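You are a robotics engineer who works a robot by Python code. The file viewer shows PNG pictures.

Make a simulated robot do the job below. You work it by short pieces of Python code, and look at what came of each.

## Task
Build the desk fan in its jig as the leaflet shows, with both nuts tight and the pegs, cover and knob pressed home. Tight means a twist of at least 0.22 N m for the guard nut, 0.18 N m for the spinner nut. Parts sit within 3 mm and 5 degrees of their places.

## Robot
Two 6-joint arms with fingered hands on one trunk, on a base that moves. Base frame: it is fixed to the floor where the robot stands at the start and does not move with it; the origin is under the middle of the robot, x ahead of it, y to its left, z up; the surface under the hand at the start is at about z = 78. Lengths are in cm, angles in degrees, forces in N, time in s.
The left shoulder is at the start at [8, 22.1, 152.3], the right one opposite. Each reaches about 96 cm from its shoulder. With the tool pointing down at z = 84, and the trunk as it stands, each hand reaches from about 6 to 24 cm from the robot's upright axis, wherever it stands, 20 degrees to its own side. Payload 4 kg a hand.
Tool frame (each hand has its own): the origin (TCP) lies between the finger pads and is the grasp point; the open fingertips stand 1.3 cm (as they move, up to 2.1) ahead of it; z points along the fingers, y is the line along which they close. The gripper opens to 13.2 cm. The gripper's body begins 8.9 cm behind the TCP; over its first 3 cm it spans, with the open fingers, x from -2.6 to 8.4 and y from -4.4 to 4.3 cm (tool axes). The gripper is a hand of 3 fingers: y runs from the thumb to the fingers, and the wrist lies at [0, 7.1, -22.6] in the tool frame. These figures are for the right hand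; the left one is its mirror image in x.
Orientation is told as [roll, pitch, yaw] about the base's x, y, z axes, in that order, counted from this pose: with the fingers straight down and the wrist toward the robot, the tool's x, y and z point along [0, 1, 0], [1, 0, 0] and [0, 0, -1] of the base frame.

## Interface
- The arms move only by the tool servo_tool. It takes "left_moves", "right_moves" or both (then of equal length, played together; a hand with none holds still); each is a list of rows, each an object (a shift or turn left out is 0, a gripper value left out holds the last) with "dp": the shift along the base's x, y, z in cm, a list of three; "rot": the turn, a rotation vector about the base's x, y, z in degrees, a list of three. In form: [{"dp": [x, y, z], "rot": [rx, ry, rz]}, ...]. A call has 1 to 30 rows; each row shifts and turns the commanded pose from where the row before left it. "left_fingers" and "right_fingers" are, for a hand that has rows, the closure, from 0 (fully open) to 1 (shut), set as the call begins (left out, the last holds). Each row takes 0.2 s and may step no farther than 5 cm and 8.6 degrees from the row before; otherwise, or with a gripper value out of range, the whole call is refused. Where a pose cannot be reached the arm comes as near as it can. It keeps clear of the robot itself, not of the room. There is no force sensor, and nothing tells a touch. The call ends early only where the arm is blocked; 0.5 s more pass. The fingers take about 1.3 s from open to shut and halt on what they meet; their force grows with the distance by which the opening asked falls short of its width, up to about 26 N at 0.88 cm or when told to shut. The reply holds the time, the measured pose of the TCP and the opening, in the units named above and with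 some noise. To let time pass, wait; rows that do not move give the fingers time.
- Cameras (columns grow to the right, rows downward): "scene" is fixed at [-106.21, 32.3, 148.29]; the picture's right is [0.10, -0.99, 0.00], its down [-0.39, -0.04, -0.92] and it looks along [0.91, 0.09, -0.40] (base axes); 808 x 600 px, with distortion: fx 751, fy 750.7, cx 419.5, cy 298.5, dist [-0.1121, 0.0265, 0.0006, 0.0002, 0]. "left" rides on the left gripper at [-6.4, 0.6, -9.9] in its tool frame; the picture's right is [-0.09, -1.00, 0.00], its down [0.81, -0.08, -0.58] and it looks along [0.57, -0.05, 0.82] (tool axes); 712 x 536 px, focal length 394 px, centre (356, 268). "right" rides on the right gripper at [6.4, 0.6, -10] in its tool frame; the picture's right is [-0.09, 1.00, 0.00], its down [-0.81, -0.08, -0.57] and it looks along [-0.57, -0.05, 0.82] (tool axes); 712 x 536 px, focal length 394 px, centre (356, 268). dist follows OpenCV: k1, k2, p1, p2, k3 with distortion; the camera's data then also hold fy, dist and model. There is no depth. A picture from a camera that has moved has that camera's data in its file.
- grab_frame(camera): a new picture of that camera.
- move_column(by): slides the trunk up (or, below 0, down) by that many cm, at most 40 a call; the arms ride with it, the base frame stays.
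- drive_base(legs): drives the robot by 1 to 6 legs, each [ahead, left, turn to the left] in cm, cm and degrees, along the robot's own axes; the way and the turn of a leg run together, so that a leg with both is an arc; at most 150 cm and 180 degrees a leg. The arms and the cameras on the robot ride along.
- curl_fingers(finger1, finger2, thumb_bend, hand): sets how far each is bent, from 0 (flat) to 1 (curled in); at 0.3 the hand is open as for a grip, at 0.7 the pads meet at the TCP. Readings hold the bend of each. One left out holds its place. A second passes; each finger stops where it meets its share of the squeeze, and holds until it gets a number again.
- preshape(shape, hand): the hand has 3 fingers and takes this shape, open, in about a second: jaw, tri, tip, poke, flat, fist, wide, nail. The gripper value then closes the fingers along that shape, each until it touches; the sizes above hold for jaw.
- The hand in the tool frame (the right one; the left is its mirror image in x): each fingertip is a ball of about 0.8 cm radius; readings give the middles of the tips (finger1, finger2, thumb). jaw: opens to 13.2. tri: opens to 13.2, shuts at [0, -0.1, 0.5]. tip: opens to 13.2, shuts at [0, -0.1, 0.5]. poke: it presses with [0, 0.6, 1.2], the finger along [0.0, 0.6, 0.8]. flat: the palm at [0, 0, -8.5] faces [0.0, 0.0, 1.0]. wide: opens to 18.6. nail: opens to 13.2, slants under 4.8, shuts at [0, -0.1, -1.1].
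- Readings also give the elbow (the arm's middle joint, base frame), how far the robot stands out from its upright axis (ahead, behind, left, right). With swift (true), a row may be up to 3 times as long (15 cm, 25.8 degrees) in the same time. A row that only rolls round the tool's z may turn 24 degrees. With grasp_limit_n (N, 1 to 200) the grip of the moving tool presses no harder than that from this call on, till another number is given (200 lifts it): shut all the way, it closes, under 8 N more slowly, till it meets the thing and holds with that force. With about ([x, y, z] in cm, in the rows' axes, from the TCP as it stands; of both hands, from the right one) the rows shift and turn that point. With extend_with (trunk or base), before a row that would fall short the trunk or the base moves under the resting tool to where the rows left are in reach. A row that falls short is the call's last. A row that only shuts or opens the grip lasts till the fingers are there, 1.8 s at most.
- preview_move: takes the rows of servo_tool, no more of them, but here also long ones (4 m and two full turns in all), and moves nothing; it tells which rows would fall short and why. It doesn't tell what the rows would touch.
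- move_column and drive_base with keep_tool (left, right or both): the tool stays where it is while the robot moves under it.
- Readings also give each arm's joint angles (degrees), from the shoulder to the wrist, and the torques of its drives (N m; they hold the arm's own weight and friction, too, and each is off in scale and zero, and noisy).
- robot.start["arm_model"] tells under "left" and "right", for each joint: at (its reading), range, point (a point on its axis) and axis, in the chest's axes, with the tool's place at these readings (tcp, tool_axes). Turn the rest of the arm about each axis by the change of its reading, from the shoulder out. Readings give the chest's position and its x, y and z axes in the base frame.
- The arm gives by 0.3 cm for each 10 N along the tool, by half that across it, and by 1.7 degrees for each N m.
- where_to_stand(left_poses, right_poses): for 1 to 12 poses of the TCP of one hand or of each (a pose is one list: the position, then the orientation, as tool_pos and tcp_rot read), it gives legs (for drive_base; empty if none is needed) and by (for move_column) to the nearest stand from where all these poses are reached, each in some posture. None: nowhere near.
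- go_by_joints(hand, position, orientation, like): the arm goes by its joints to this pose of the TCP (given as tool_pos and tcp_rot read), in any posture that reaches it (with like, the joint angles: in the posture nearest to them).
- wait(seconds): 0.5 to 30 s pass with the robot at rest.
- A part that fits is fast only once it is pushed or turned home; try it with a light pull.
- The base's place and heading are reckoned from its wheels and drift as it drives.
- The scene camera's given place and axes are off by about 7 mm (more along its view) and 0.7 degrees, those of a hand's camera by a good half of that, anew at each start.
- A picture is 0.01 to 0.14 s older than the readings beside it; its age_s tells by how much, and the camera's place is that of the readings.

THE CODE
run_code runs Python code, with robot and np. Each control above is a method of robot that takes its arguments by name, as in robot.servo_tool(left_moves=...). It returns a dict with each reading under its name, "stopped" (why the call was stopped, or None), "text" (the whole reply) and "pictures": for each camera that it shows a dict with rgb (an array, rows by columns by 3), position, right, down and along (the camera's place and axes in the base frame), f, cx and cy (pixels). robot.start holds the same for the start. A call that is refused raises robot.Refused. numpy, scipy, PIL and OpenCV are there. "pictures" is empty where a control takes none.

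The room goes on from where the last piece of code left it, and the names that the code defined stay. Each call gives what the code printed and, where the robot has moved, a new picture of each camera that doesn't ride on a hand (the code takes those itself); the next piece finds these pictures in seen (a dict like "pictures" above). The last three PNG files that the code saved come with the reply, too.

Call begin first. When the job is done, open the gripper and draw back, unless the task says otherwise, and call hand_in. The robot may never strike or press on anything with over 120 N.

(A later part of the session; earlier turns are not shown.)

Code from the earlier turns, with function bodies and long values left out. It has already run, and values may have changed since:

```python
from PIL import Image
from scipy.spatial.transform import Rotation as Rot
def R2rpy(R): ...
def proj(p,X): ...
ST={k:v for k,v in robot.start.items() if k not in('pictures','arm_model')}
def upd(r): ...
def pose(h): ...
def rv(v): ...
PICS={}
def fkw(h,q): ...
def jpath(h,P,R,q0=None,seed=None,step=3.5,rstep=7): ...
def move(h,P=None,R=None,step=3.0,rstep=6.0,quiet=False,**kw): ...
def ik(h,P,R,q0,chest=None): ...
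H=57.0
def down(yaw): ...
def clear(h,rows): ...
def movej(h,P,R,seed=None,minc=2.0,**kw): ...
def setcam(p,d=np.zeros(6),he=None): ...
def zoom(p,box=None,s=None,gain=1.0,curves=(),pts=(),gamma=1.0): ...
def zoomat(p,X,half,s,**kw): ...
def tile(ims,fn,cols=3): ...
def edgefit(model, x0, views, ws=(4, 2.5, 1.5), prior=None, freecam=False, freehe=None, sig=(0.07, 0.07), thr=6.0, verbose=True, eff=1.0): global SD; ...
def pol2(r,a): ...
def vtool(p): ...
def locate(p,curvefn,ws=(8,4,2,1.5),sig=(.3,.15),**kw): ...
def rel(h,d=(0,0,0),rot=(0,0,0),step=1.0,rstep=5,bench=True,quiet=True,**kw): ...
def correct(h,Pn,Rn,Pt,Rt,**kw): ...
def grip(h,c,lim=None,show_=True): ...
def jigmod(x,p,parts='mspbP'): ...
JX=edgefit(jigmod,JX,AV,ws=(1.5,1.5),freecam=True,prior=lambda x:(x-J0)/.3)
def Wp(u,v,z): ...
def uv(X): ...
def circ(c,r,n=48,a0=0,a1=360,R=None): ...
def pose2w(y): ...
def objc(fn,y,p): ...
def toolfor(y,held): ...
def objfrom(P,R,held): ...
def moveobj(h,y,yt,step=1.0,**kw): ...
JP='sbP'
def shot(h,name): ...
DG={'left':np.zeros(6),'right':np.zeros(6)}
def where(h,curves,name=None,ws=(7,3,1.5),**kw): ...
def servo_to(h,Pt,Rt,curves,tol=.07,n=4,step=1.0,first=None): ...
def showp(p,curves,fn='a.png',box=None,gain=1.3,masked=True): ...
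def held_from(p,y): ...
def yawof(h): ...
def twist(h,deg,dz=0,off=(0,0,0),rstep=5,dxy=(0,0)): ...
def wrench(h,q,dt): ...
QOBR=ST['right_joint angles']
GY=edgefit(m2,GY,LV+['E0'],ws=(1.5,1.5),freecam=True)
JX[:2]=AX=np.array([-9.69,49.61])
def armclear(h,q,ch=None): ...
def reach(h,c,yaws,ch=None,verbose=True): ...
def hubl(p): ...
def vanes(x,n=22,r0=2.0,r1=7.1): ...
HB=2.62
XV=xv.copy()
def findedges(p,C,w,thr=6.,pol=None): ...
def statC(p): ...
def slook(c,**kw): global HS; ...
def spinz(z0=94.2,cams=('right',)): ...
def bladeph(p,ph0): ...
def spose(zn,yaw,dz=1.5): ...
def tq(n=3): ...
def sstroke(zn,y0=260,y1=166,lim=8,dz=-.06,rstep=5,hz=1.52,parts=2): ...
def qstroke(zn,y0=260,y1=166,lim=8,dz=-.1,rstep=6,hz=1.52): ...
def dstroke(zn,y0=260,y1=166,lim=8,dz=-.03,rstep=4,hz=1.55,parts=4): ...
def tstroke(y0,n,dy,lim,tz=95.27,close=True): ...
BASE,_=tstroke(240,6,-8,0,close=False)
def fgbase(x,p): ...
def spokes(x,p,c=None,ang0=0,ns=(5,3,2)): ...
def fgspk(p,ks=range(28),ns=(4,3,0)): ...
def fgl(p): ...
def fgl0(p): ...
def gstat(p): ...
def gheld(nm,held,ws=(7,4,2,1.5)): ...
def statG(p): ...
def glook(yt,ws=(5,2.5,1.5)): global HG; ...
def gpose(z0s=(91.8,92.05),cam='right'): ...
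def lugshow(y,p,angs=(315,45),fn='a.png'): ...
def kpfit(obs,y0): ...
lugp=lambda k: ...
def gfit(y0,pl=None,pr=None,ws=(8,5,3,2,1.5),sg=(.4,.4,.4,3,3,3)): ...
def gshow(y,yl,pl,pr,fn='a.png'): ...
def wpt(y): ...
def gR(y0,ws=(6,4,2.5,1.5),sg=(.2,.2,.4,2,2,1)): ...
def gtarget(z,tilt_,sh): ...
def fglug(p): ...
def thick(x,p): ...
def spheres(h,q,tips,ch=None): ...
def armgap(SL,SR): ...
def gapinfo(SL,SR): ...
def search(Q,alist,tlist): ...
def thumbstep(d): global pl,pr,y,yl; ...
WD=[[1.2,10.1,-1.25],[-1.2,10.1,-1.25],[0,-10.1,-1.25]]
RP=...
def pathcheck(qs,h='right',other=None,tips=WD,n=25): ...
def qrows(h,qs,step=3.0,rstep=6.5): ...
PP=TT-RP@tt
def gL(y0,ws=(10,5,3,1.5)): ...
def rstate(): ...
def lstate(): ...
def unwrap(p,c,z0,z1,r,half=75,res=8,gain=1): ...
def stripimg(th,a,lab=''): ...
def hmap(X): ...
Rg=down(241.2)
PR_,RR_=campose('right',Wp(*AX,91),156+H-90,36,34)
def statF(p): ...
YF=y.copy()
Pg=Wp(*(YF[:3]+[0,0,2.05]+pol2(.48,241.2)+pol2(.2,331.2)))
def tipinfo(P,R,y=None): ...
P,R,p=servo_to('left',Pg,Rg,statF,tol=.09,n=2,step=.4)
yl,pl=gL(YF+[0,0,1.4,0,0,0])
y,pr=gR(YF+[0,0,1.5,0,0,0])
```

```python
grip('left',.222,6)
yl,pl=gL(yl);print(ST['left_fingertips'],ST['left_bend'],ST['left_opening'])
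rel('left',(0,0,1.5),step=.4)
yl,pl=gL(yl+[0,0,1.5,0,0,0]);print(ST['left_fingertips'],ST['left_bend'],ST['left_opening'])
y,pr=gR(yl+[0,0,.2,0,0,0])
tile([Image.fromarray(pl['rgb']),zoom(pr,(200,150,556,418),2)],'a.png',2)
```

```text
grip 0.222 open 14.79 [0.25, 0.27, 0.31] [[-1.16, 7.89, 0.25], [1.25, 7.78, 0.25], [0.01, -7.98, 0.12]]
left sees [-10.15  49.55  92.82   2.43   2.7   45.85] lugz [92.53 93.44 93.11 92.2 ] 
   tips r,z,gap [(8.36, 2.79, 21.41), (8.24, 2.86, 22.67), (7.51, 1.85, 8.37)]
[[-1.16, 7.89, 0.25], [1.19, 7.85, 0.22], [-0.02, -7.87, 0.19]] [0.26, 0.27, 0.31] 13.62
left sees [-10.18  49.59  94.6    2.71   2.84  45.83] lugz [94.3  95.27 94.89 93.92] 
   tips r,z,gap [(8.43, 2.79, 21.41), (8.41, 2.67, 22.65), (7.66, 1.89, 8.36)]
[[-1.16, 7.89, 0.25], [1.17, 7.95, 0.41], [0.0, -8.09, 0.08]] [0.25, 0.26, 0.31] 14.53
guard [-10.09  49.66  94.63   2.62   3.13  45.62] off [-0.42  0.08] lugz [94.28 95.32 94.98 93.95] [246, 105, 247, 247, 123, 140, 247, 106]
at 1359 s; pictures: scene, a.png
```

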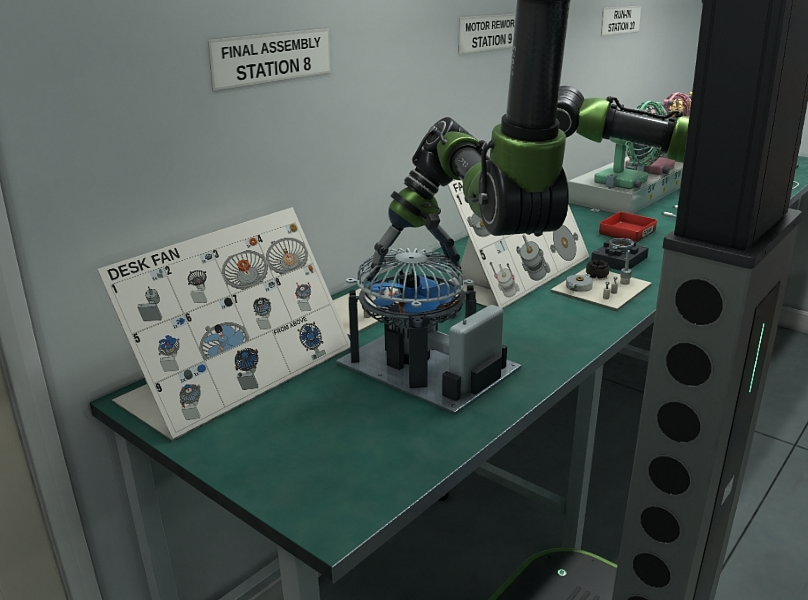

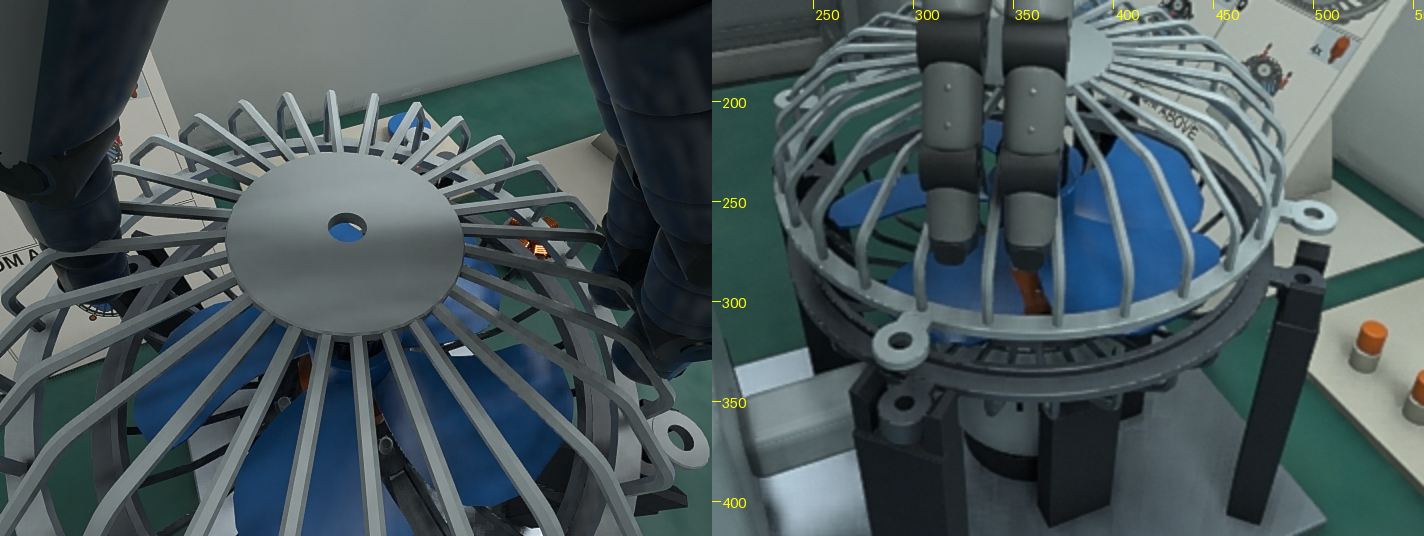

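```python
rel('left',(0,0,4.5),step=.6)
yl,pl=gL(yl+[0,0,4.5,0,0,0]);print(ST['left_fingertips'],ST['left_bend'],ST['left_opening'])
HG2=held_from(pl,yl);print(HG2[0])
yt=np.r_[-33,42.2,99,0,0,45.2]
Pt,Rt=toolfor(yt,HG2);q,e=ik('left',Pt,Rt,np.array(ST['left_joint angles']));print(q,e,armclear('left',q))
Image.fromarray(pl['rgb']).save('a.png')
```

```text
left sees [-9.96 49.67 98.87  2.55  2.78 45.77] lugz [98.57 99.51 99.16 98.22] 
   tips r,z,gap [(8.43, 2.78, 21.42), (8.41, 2.67, 22.65), (7.66, 1.89, 8.36)]
[[-1.16, 7.89, 0.25], [1.17, 7.95, 0.41], [0.0, -8.09, 0.08]] [0.25, 0.26, 0.31] 14.53
[ 0.26 -0.58  2.49]
[   3.55  -21.02    0.    122.64  -29.24  -80.39 -123.86] 2.2160395572887433e-11 [35.23 28.1  26.26 20.01]
at 1361 s; pictures: scene, a.png
```

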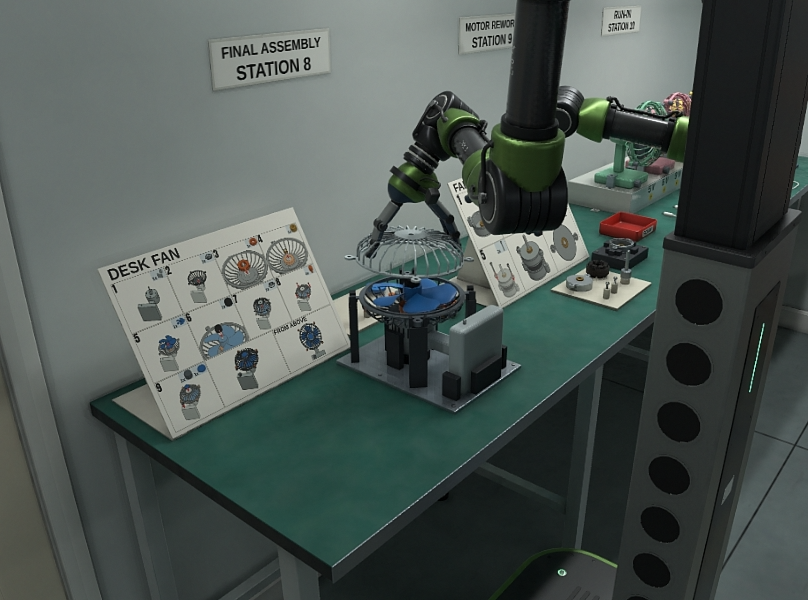

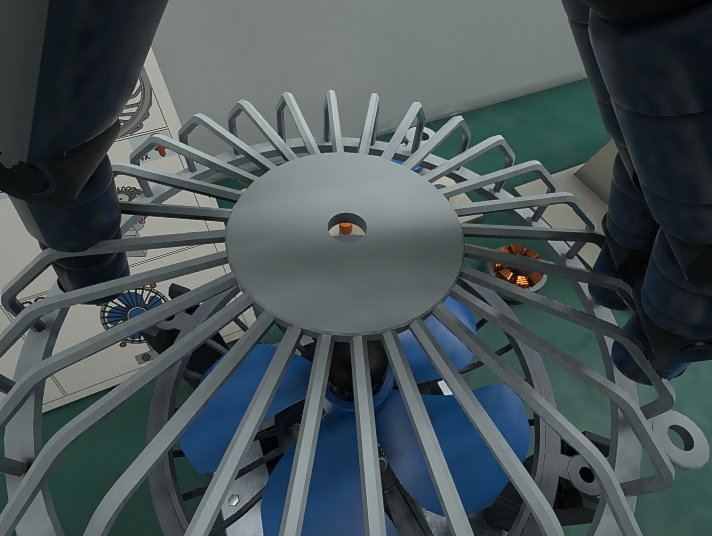

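```python
yt=np.r_[-37,43,99.3,0,0,45.2]
Pt,Rt=toolfor(yt,HG2);q,e=ik('left',Pt,Rt,np.array(ST['left_joint angles']));print(q,e,armclear('left',q))
rel('left',(0,0,.6),step=.3);rel('left',(-.8,-.2,0),step=.3)
move('left',Pt,Rt,step=.9)
rel('left',(0,0,0))
yl,pl=gL(objfrom(*pose('left'),HG2));print(ST['left_fingertips'],held_from(pl,yl)[0])
P,R,pr=where('right',statC)
print('blade',bladeph(pr,38))
tile([Image.fromarray(pl['rgb']),zoomat(pr,Wp(*AX,93),130,2.06,gain=1.5)],'a.png',2)
```

```text
[  12.33  -18.73    0.    121.45  -25.79  -77.4  -132.13] 3.257192892712415e-14 [33.58 27.47 27.13 22.51]
left [-6.58, 55.93, 101.78] [0.8, -3.9, -63.1] open 13.9 q [11.8, -18.9, 0.0, 121.6, -26.3, -77.7, -131.4] t 1371.2
left sees [-37.15  43.17  99.12   0.33  -0.88  45.42] lugz [99.29 99.11 98.94 99.12] 
   tips r,z,gap [(8.56, 2.88, 21.39), (8.34, 2.88, 22.67), (7.76, 1.98, 8.37)]
[[-1.23, 8.06, 0.19], [1.21, 7.94, 0.18], [0.03, -8.14, 0.11]] [ 0.33 -0.51  2.55]
blade 25.39355496916801
at 1373 s; pictures: scene, a.png
```

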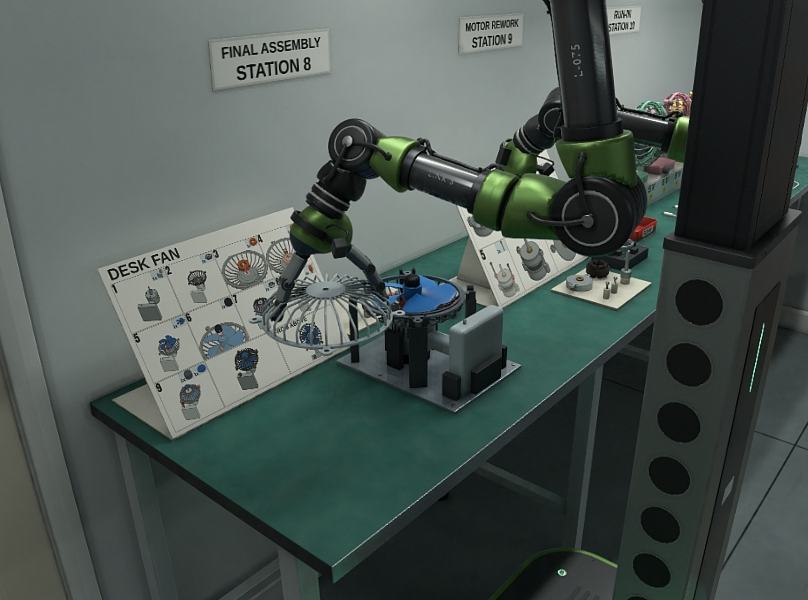

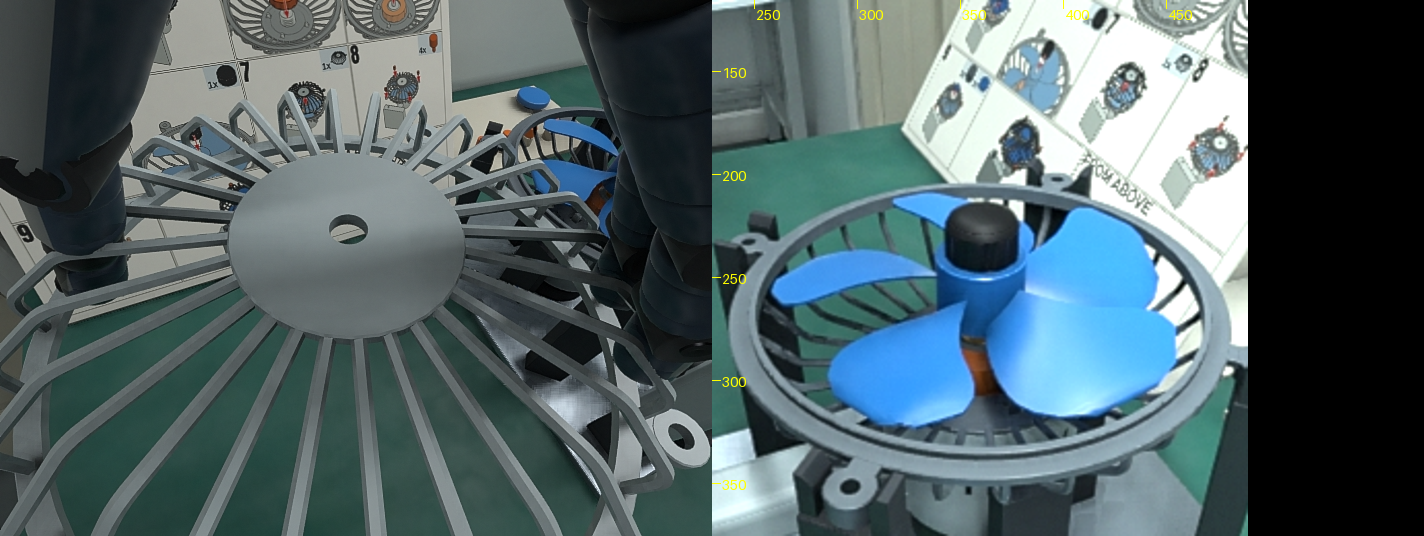

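```python
print('blade in H1',bladeph(PICS['H1'],38),'H0',bladeph(PICS['H0'],38))
upd(robot.preshape(shape='jaw',hand='right'))
grip('right',1-4.0/13.2,12)
OFFR=np.array([-.05,.2,0])
rr=reach('right',(*AX,95.3),range(120,215,15))
Rr=down(190);Pr=Wp(*AX,100)-Rr@OFFR
rows,L,q1=jpath('right',Pr,Rr);print(q1,clear('right',rows))
SL=spheres('left',ST['left_joint angles'],ST['left_fingertips'])
SL=np.vstack([SL,[(*x,.6) for x in circ([-37,43,99.4],11.9,40)]])
pathcheck([ST['right_joint angles'],q1],'right',SL,tips=ST['right_fingertips'])
for yw,q in rr.items(): print(yw,gapinfo(SL,spheres('right',q,ST['right_fingertips'])))
```

```text
blade in H1 25.55001028494429 H0 25.483057472939205
grip 0.696969696969697 open 3.88 [0.59, 0.59, 0.58] [[1.14, 2.68, 0.51], [-1.23, 2.61, 0.53], [0.07, -2.82, 0.39]]
  120 [ -46.   12.    0.   78.  -39. -101.  -77.] margin 14.0 clear [27.3 20.3 16.1  6.5]
  135 [-47.   9.   0.  82. -40. -92. -89.] margin 23.0 clear [27.8 20.4 16.2  6.5]
  150 [ -47.    6.    0.   85.  -39.  -83. -101.] margin 32.0 clear [28.5 20.8 16.2  6.5]
  165 [ -46.    3.    0.   89.  -36.  -74. -114.] margin 41.0 clear [29.3 21.2 16.2  6.5]
  180 [ -44.    1.    0.   91.  -30.  -65. -129.] margin 43.0 clear [30.1 21.8 16.2  6.5]
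  195 [ -42.   -1.    0.   93.  -21.  -58. -147.] margin 25.0 clear [30.7 22.3 16.2  6.5]
  210 [ -39.   -2.    0.   94.   -8.  -53. -168.] margin 4.0 clear [31.1 22.6 16.1  6.5]
[ -42.34   -0.06    0.    100.17  -22.37  -66.77 -144.35] (np.float64(1.7), array([-7.33, 46.42, 99.25]))
gap 13.3 floor 1.3 obst 1.3
120 (np.float64(8.6), np.int64(32), np.int64(32))
135 (np.float64(9.2), np.int64(32), np.int64(32))
150 (np.float64(10.0), np.int64(50), np.int64(12))
165 (np.float64(11.1), np.int64(49), np.int64(12))
180 (np.float64(12.4), np.int64(49), np.int64(12))
195 (np.float64(12.7), np.int64(51), np.int64(24))
210 (np.float64(12.7), np.int64(51), np.int64(24))
at 1376 s; pictures: scene
```

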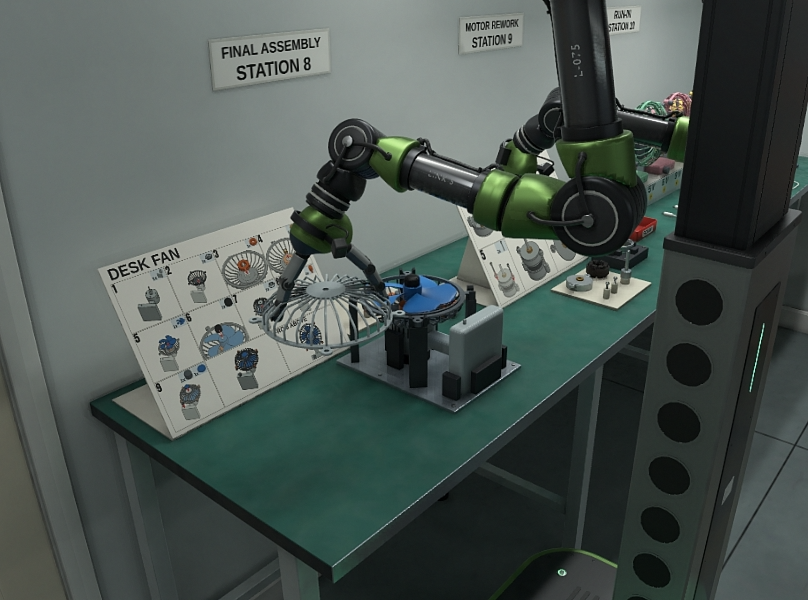

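```python
movej('right',Pr,Rr,minc=1)
P,R,p=servo_to('right',Wp(*AX,97.5)-Rr@OFFR,Rr,statC,tol=.1,n=3,step=.8)
y,vs=spinz(93.85);print(y);p=vs[0]
print('blade',bladeph(p,25))
th,a=unwrap(p,AX,93.85,95.1,1.44)
tile([zoomat(p,Wp(*AX,94.5),70,5,gain=2.5,gamma=.75),stripimg(th,a,'now')],'a.png',2)
```

```text
right [20.05, 46.36, 100.05] [0.0, 0.0, -113.9] open 3.88 q [-42.5, -0.8, 0.0, 101.4, -22.5, -67.2, -144.3] t 1377.5
 err [ 0.09 -0.15  2.45] [-0.11 -0.08 -0.27]
 err [-0.06 -0.04 -0.26] [-0.16 -0.19  0.32]
 err [ 0.02  0.07 -0.03] [ 0.18  0.09 -0.23]
[-9.62 49.63 93.81  0.2   0.05  0.  ]
blade 25.3256149442098
at 1381 s; pictures: scene
```

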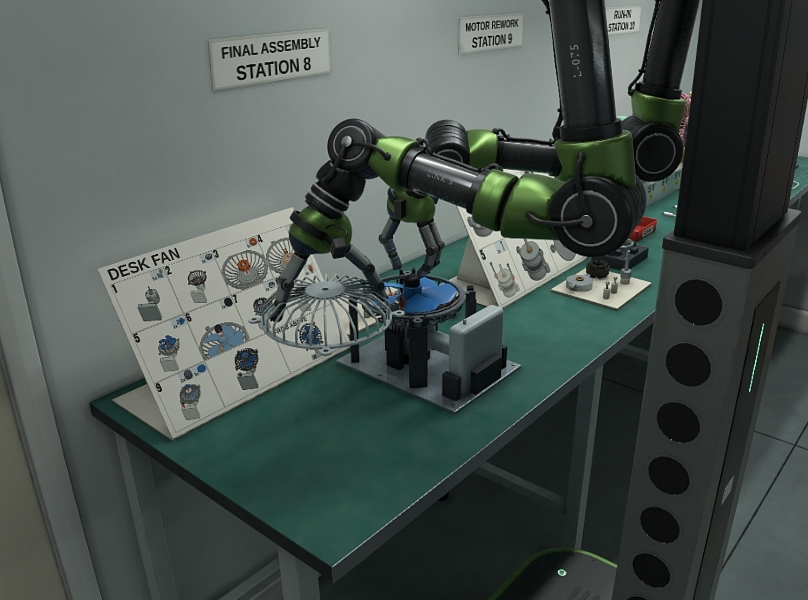

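```python
print(Image.open('a.png').size)
zoomat(p,Wp(*AX,94.5),70,5,gain=2.5,gamma=.75).save('b.png');stripimg(th,a,'now').save('c.png')
```

```text
(2400, 700)
at 1381 s; pictures: b.png, c.png
```

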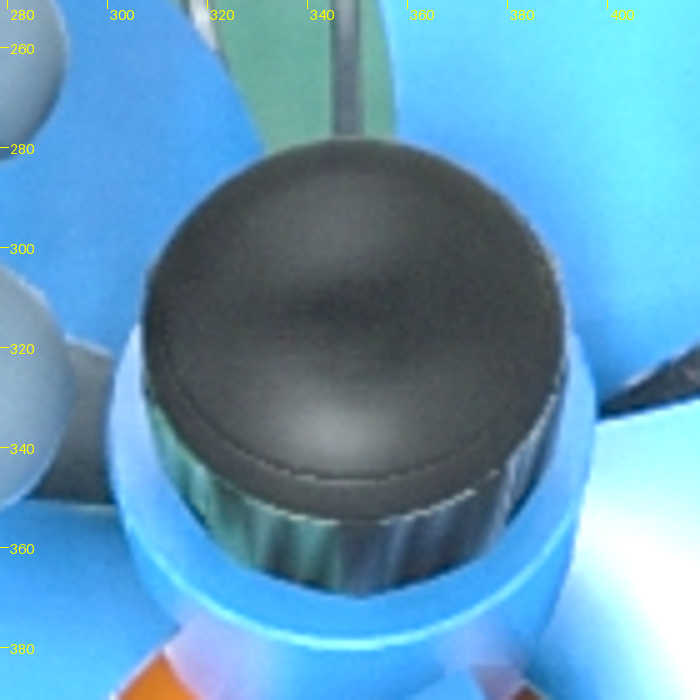

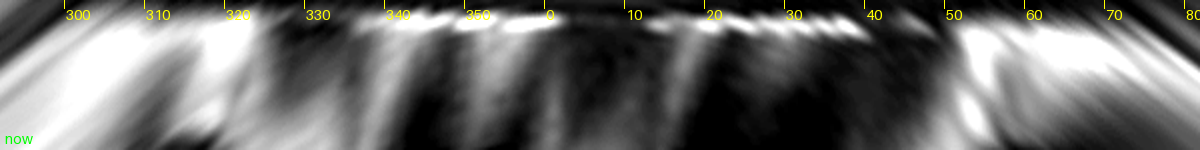

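```python
def tqh(h,n=1):
    T=[]
    for i in range(n):
        upd(robot.wait(seconds=.5));T.append(ST[h+'_joint torques'])
    return np.mean(T,0)
def rstroke(y0,n,dy,lim,tz=95.27,close=True):
    d=y0+6-yawof('right')
    twist('right',d,off=OFFR,rstep=8)
    twist('right',-6,off=OFFR,rstep=3)
    R=down(y0);P,R,p=servo_to('right',Wp(*AX,tz)-R@OFFR,R,statC,tol=.08,n=3,step=.4)
    if close: grip('right',1,lim)
    out=[];ims=[]
    for k in range(n):
        twist('right',dy,off=OFFR,rstep=3)
        t=(np.array(ST['right_joint torques'])+tqh('right',1))/2
        out.append((yawof('right'),t,ST['right_joint angles']))
        if close:
            P,R,p=where('right',statC,name='RS%d'%k);ims.append(zoomat(p,Wp(*AX,94.6),78,2.5,gain=2.5,gamma=.75))
            F,M=wrench('right',out[-1][2],t-BASER[k][1])
            print('  yaw %.1f blade %.1f'%(yawof('right'),bladeph(p,22)),uv(P),'F',F,'M',M,ST['right_opening'])
    return out,ims
rel('right',(0,0,-2.1),step=.5)
BASER,_=rstroke(185,6,-8,17,close=False)
print([ (round(o[0],1),o[1][-1].round(3)) for o in BASER])
out,ims=rstroke(185,6,-8,17)
grip('right',1-4.0/13.2,12)
tile(ims,'a.png',3)
```

```text
err [0.01 0.01 0.14] [ 0.09  0.03 -0.03]
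 err [ 0.07 -0.04 -0.02] [ 0.1   0.03 -0.02]
 err [-0.05  0.06 -0.06] [ 0.08  0.04 -0.03]
[(np.float64(176.7), np.float64(-0.11)), (np.float64(169.2), np.float64(-0.13)), (np.float64(161.0), np.float64(-0.135)), (np.float64(153.1), np.float64(-0.135)), (np.float64(145.0), np.float64(-0.12)), (np.float64(137.3), np.float64(-0.15))]
 err [0.12 0.14 0.04] [-0.1  -0.16 -0.3 ]
 err [-0.07  0.01 -0.02] [ 0.26  0.14 -0.3 ]
grip 1 open 2.17 [0.63, 0.64, 0.64] [[1.18, 1.96, 0.49], [-1.28, 1.97, 0.51], [0.12, -1.75, 0.38]]
  yaw 177.0 blade 24.4 [-9.7  49.78 95.18] F [-1.45 -3.55  2.85] M [ 0.19 -0.04 -0.23] 2.15
  yaw 169.2 blade 22.4 [-9.68 49.79 95.19] F [-2.27 -1.9   3.2 ] M [ 0.11 -0.08 -0.24] 2.15
  yaw 161.2 blade 21.3 [-9.65 49.78 95.2 ] F [-3.57 -2.83  3.54] M [ 0.15 -0.4  -0.47] 2.15
  yaw 153.2 blade 21.1 [-9.62 49.77 95.21] F [-1.52 -2.44  3.52] M [ 0.06  0.19 -0.31] 2.15
  yaw 145.6 blade 21.1 [-9.59 49.74 95.22] F [-1.4  -4.96  4.76] M [ 0.48  0.59 -0.16] 2.15
  yaw 137.8 blade 21.0 [-9.55 49.74 95.22] F [-3.66 -0.56  3.15] M [ 0.11  0.04 -0.43] 2.15
grip 0.696969696969697 open 3.93 [0.58, 0.58, 0.58] [[1.17, 2.81, 0.5], [-1.19, 2.71, 0.44], [0.04, -2.96, 0.45]]
at 1419 s; pictures: scene, a.png
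```

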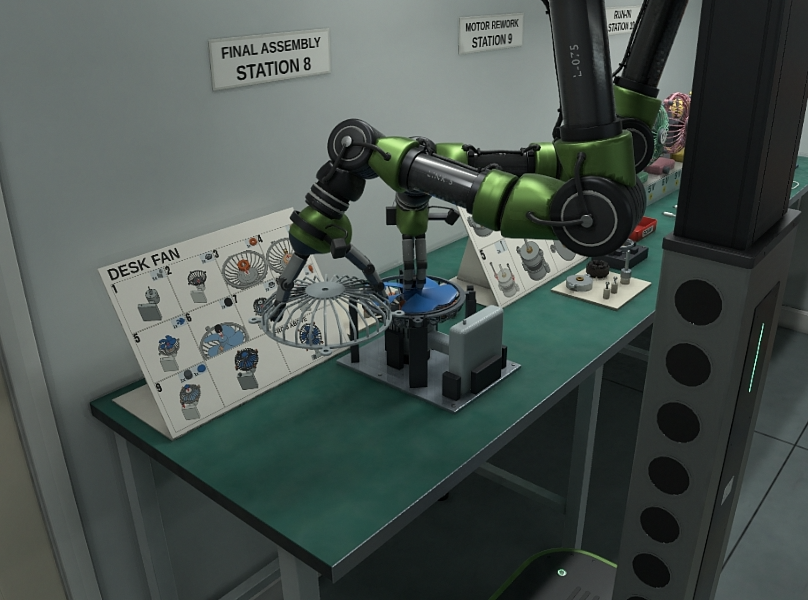

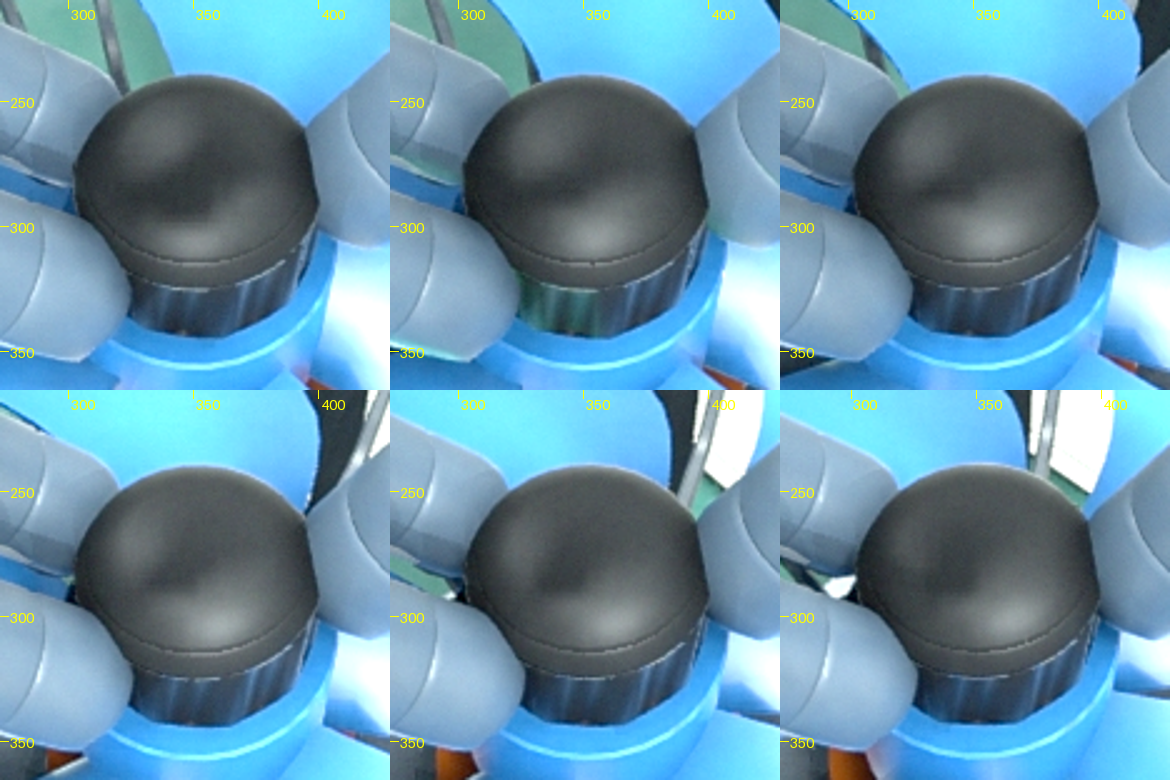

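```python
for o,b in zip(out,BASER): print(round(o[0],1),(o[1]-b[1]).round(3),o[1][-1].round(3))
S_=[]
for k in range(6):
    p=PICS['RS%d'%k];th,a=unwrap(p,np.array(AX)+[.05,.02],93.9,94.85,1.44,half=60);S_.append(stripimg(th,a,'yaw %.0f'%out[k][0]))
tile(S_,'a.png',1)
print([ (round(b[0],1),b[1][-1].round(3)) for b in BASE])
```

```text
177.0 [-1.24  0.43  0.1   0.86  0.48 -0.15  0.28] 0.165
169.2 [-1.06  1.6  -0.01  1.32  0.34  0.11  0.32] 0.185
161.2 [-1.52  1.75 -0.07  1.3   0.4  -0.13  0.38] 0.24
153.2 [-0.88  1.35 -0.14  1.32  0.47 -0.09  0.39] 0.25
145.6 [-1.66  1.37 -0.12  1.86  0.73  0.04  0.47] 0.35
137.8 [-0.98  2.9   0.1   1.77  0.36  0.3   0.6 ] 0.455
[(np.float64(232.1), np.float64(0.045)), (np.float64(224.0), np.float64(0.05)), (np.float64(216.2), np.float64(0.05)), (np.float64(208.0), np.float64(0.06)), (np.float64(200.2), np.float64(0.075)), (np.float64(192.1), np.float64(0.04))]
at 1419 s; pictures: a.png
```

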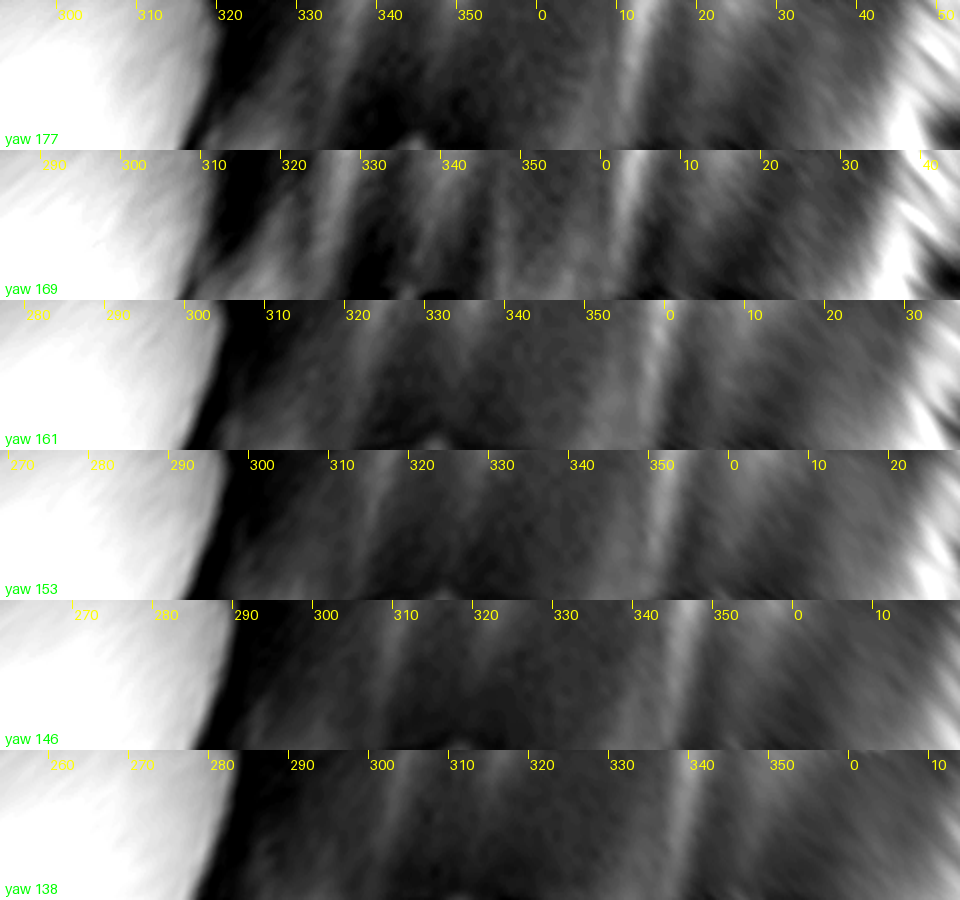

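```python
rel('right',(0,0,2.3),step=.6)
y,vs=spinz(93.8);print('spinner',y,'blade',bladeph(vs[0],21))
rel('right',(0,0,5),step=1.5)
movej('right',PR_,RR_,seed=QOBR,minc=1)
upd(robot.preshape(shape='wide',hand='right'));grip('right',0,200)
yl,pl=gL(objfrom(*pose('left'),HG2));print(ST['left_fingertips'],held_from(pl,yl)[0])
for n in['qa','qb','qc','P2','PP']: print(n,globals()[n], uv(globals()[n]) if n[0]=='P' else uv(fkw('right',np.array(globals()[n],float))[0]))
print(R2rpy(RP)-[0,0,H], uv(PP+RP@np.array(WD[2])))
```

```text
spinner [-9.62 49.62 93.78  0.11  0.26 -0.  ] blade 21.851950549914186
right [29.82, 31.29, 103.65] [-19.1, 1.6, -143.0] open 3.93 q [-18.3, -30.4, 0.0, 129.3, -14.8, -55.9, -131.7] t 1424.0
grip 0 open 18.6 [0.02, 0.04, 0.12] [[1.18, 10.25, -1.24], [-1.14, 9.89, -0.9], [-0.03, -10.22, -1.34]]
left sees [-37.16  43.19  99.14   0.34  -0.89  45.42] lugz [99.32 99.13 98.96 99.14] 
   tips r,z,gap [(8.56, 2.88, 21.39), (8.34, 2.88, 22.67), (7.76, 1.98, 8.37)]
[[-1.23, 8.06, 0.19], [1.21, 7.94, 0.18], [0.03, -8.14, 0.11]] [ 0.33 -0.52  2.55]
qa [  18.  -30.    0.  130.    9.  -60. -140.] [ 16.95  43.86 105.52]
qb [  16.  -14.    0.  122.   40. -100.   60.] [ 19.11  51.69 106.55]
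qc [   6.   -1.    0.   99.   48. -106.   62.] [ 10.17  54.38 100.34]
P2 [37.42 41.93 96.8 ] [ 7.27 55.61 96.8 ]
PP [31.77 45.89 93.94] [ 0.37 55.75 93.94]
[ 10.  12. -60.] [-7.86 50.76 97.25]
at 1426 s; pictures: scene
```

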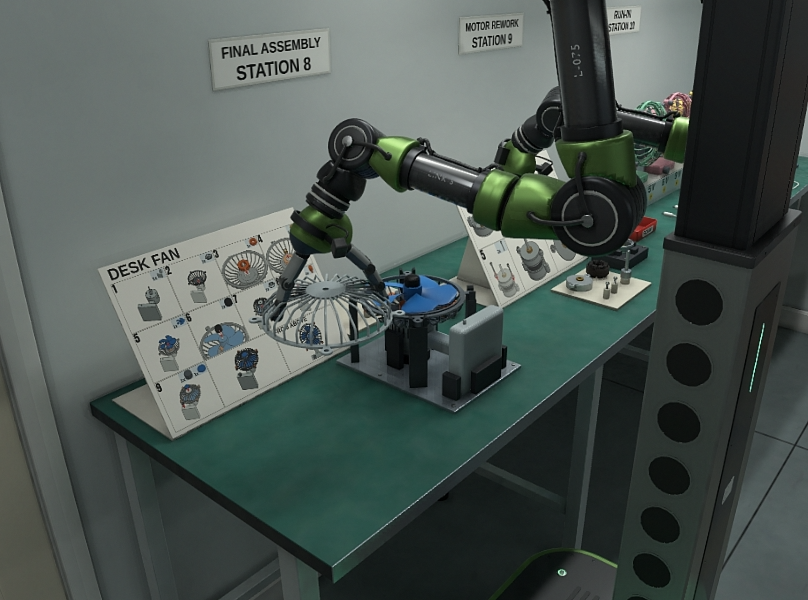

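```python
upd(robot.preshape(shape='jaw',hand='right'))
grip('right',1-5.2/13.2,12)
Rr=down(175);movej('right',Wp(*AX,100)-Rr@OFFR,Rr,minc=1)
OFFH=np.array([-.05,.05,0])
P,R,p=servo_to('right',Wp(*AX,96.5)-Rr@OFFH,Rr,statC,tol=.1,n=3,step=.8)
P,R,p=servo_to('right',Wp(*AX,94.6)-Rr@OFFH,Rr,statC,tol=.1,n=3,step=.5)
print('blade',bladeph(p,21))
# clearance of the tips to the vanes
ph=21.5;VP=(np.concatenate([a*f+b*(1-f) for a,b in zip(vanes(XV,30,1.9,8)[0::2],vanes(XV,30,1.9,8)[1::2]) for f in np.linspace(0,1,12)])+[0,0,HB])@rv([0,0,ph]).T+[*AX,91.16]
for t in ST['right_fingertips']:
    X=uv(P+R@np.array(t))+[0,0,-.65];print(X,np.linalg.norm(VP-X,axis=1).min().round(2))
print(VP[:,2].max(),VP[np.hypot(*(VP[:,:2]-AX).T)<3.5,2].max())
Image.fromarray(p['rgb']).save('a.png')
```

```text
grip 0.606060606060606 open 5.2 [0.54, 0.54, 0.55] [[1.24, 3.34, 0.48], [-1.19, 3.37, 0.48], [0.01, -3.49, 0.48]]
right [20.28, 46.35, 100.22] [0.2, 0.0, -128.8] open 5.22 q [-44.3, 1.1, 0.0, 99.4, -30.8, -74.5, -128.8] t 1431.0
 err [0.14 0.14 3.51] [-0.08 -0.12 -0.03]
 err [ 0.04 -0.03 -0.13] [ 0.29  0.11 -0.06]
 err [-0.02 -0.05  0.01] [-0.24 -0.2  -0.01]
 err [-0.02 -0.04  1.89] [-0.25 -0.22 -0.02]
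 err [-0.03 -0.02 -0.03] [ 0.12  0.03 -0.04]
blade 21.73432736231203
[-8.72 46.2  93.43] 1.41
[-11.14  46.38  93.44] 0.63
[-9.35 53.11 93.45] 1.08
92.86751391879992 92.81686262798009
at 1437 s; pictures: scene, a.png
```

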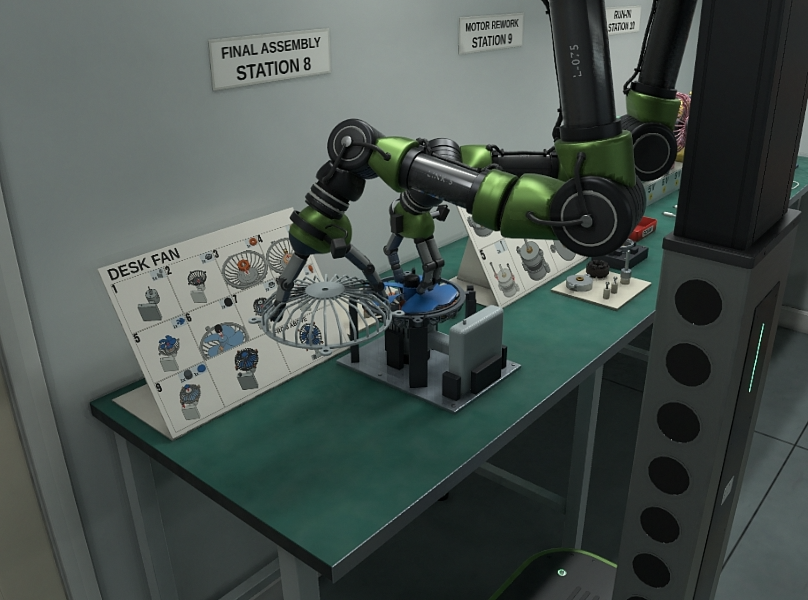

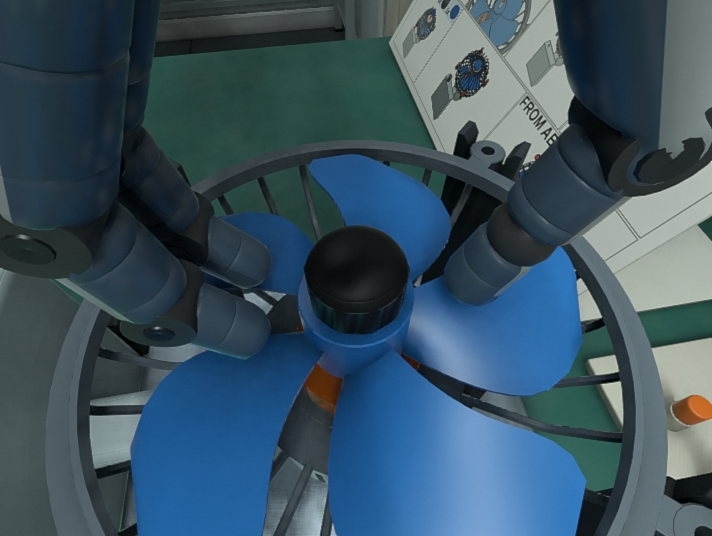

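```python
rel('right',(0,0,-.3),step=.15)
grip('right',1,6)
P,R,p=where('right',statC);b0=bladeph(p,21);print('blade',b0,uv(P))
twist('right',-(b0-18),off=OFFH,rstep=1)
P,R,p=where('right',statC);print('blade',bladeph(p,19),uv(P),ST['right_joint torques'])
grip('right',1-5.2/13.2,6)
rel('right',(0,0,3),step=.6)
y,vs=spinz(93.8);print('spinner',y,'blade',bladeph(vs[0],19))
Image.fromarray(p['rgb']).save('a.png')
```

```text
grip 1 open 2.73 [0.61, 0.61, 0.62] [[1.23, 2.27, 0.58], [-1.14, 2.17, 0.62], [-0.03, -2.27, 0.41]]
blade 21.673947636829656 [-9.66 49.66 94.26]
blade 21.445232524628967 [-9.7  49.65 94.26] [0.24, 12.94, 0.4, 9.96, -0.3, 0.27, -0.01]
grip 0.606060606060606 open 5.08 [0.54, 0.55, 0.55] [[1.22, 3.41, 0.44], [-1.27, 3.28, 0.51], [-0.04, -3.51, 0.4]]
spinner [-9.62 49.61 93.81 -0.02  0.3   0.  ] blade 21.37527512608337
at 1445 s; pictures: scene, a.png
```

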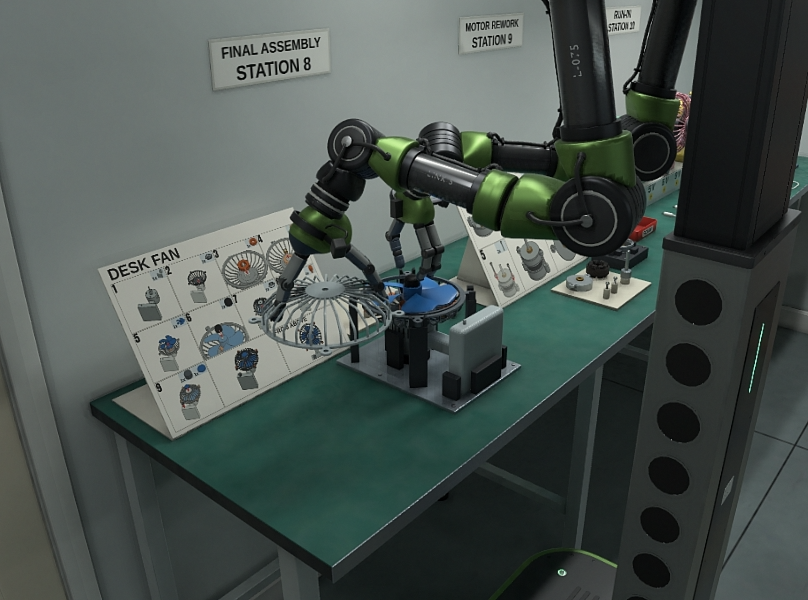

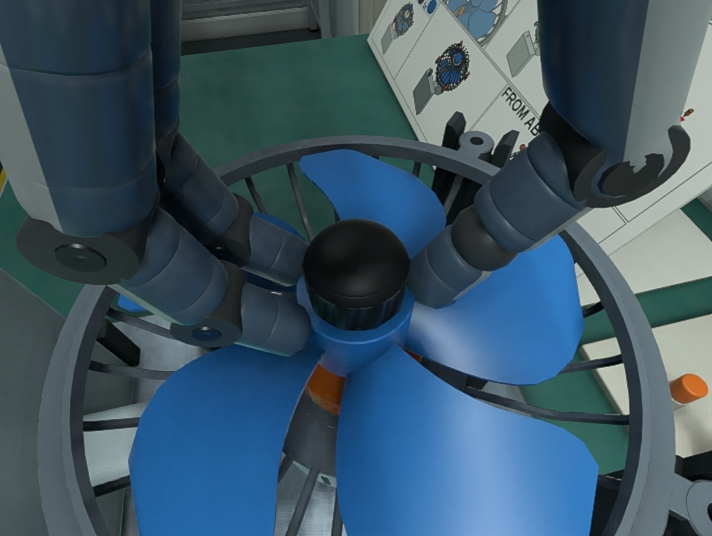

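```python
rel('right',(0,0,5),step=1.5)
movej('right',PR_,RR_,seed=QOBR,minc=1)
upd(robot.preshape(shape='wide',hand='right'));grip('right',0,200)
yl,pl=gL(objfrom(*pose('left'),HG2));HG2=held_from(pl,yl);print(HG2[0])
yt=np.r_[GY[:2],99.3,0,0,45.1];Pt,Rt=toolfor(yt,HG2)
move('left',Pt,Rt,step=.9)
rel('left',(0,0,-3.5),step=.7)
yl,pl=gL(objfrom(*pose('left'),HG2));HG2=held_from(pl,yl);print(HG2[0])
y,pr=gR(yl)
tile([Image.fromarray(pl['rgb']),zoom(pr,(200,120,556,388),2,curves=[np.concatenate(objc(fglug,y,pr))])],'a.png',2)
```

```text
right [29.87, 31.02, 103.91] [-18.8, 1.9, -143.0] open 5.17 q [-18.1, -31.0, 0.0, 129.8, -14.9, -55.6, -132.0] t 1447.9
grip 0 open 18.49 [0.02, 0.02, 0.21] [[1.23, 10.18, -1.29], [-1.22, 10.3, -1.25], [0.0, -10.24, -1.39]]
left sees [-37.16  43.19  99.14   0.36  -0.89  45.42] lugz [99.32 99.13 98.96 99.14] 
   tips r,z,gap [(8.56, 2.88, 21.39), (8.34, 2.88, 22.67), (7.76, 1.98, 8.37)]
[ 0.33 -0.52  2.55]
left [19.87, 45.89, 102.07] [-0.3, -3.3, -63.5] open 13.9 q [-35.8, 1.3, 0.0, 103.0, -38.0, -105.0, -94.4] t 1457.9
left sees [-9.57 49.66 95.92  0.12  0.18 45.08] lugz [95.9  95.95 95.94 95.89] 
   tips r,z,gap [(8.56, 2.89, 21.38), (8.35, 2.89, 22.67), (7.76, 1.97, 8.37)]
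[ 0.33 -0.52  2.55]
guard [-9.57 49.76 96.11 -0.08  0.44 44.95] off [0.1  0.18] lugz [96.03 96.13 96.2  96.1 ] [213, 232, 142, 147, 234, 232, 118, 233]
at 1460 s; pictures: scene, a.png
```

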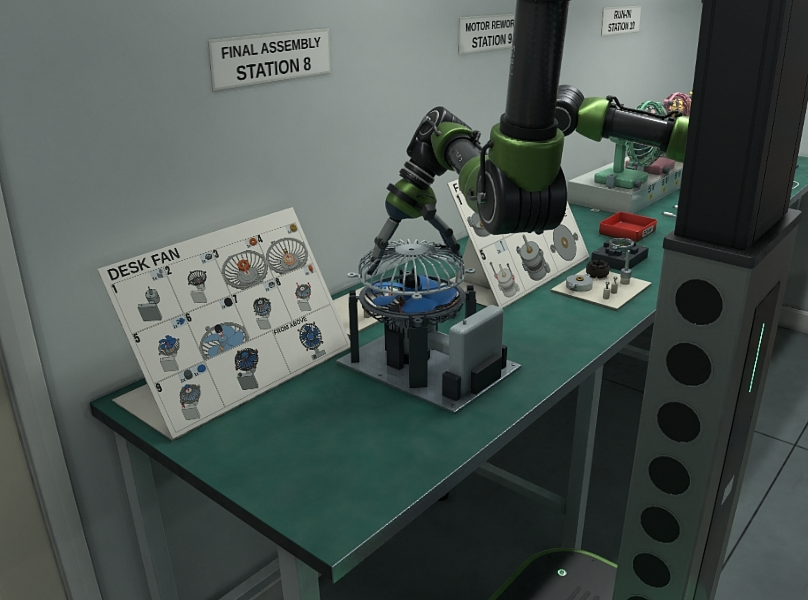

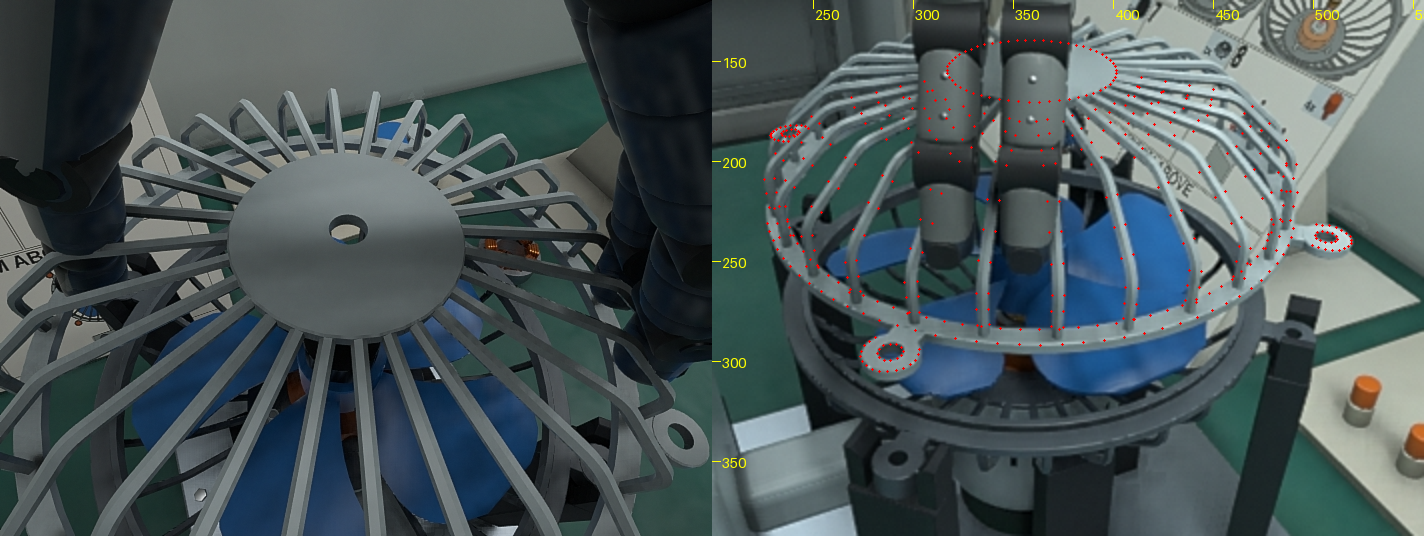

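```python
def gRp(y0,pr,sg=(.2,.2,.4,2,2,1)):
    locate(pr,lambda p:jigmod(JX,p,JP),ws=(5,2.5,1.5),verbose=False)
    res=[]
    for dz,t in[(0,0),(.25,0),(-.25,0),(0,1.2),(0,-1.2),(.2,1.2),(-.2,1.2),(.2,-1.2)]:
        ys=y0.copy();ys[2]+=dz;ys[3:]=(Rot.from_rotvec(pol2(t,45),degrees=True)*Rot.from_rotvec(y0[3:],degrees=True)).as_rotvec(degrees=True)
        y=edgefit(lambda y,p:objc(fglug,y,p),ys,[pr],ws=(3,2,1.5),prior=lambda y:(y-ys)/sg,verbose=False)
        sc=0
        for c in objc(fglug,y,pr):
            ok,m,n,wt=findedges(pr,c,1.5);r=((proj(pr,c)-m)*n).sum(1);sc+=(ok*wt*np.exp(-(r/.5)**2)).sum()
        res.append((sc,y))
    sc,y=max(res,key=lambda t:t[0]);print('guard',y,[round(s) for s,_ in res]);return y
p=PICS['H1'];p['d']=DG['right'].copy();setcam(p,p['d']);YSR=gRp(YF,p)
moveobj('left',y,np.r_[YSR[:2],YSR[2]+.9,YSR[3:]],step=.6)
yl,pl=gL(objfrom(*pose('left'),HG2))
y,pr=gR(YSR+[0,0,.9,0,0,0]);print('to target',y-YSR)
tile([zoom(pr,(220,150,520,380),2.5,curves=[np.concatenate(objc(fglug,y,pr))]),zoom(p,(220,150,520,380),2.5)],'a.png',2)
```

```text
guard [-9.74 49.59 92.03  0.02  0.01 45.12] [266, 265, 171, 264, 266, 265, 157, 265]
left sees [-9.7  49.6  92.83  0.05 -0.19 45.09] lugz [92.86 92.82 92.79 92.83] 
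   tips r,z,gap [(8.56, 2.89, 21.38), (8.35, 2.89, 22.67), (7.76, 1.98, 8.37)]
guard [-9.77 49.67 92.93  0.03  0.04 44.94] off [-0.1  0.1] lugz [92.92 92.94 92.93 92.92] [238, 227, 164, 239, 240, 239, 162, 212]
to target [-0.03  0.08  0.9   0.01  0.03 -0.17]
at 1463 s; pictures: scene, a.png
```

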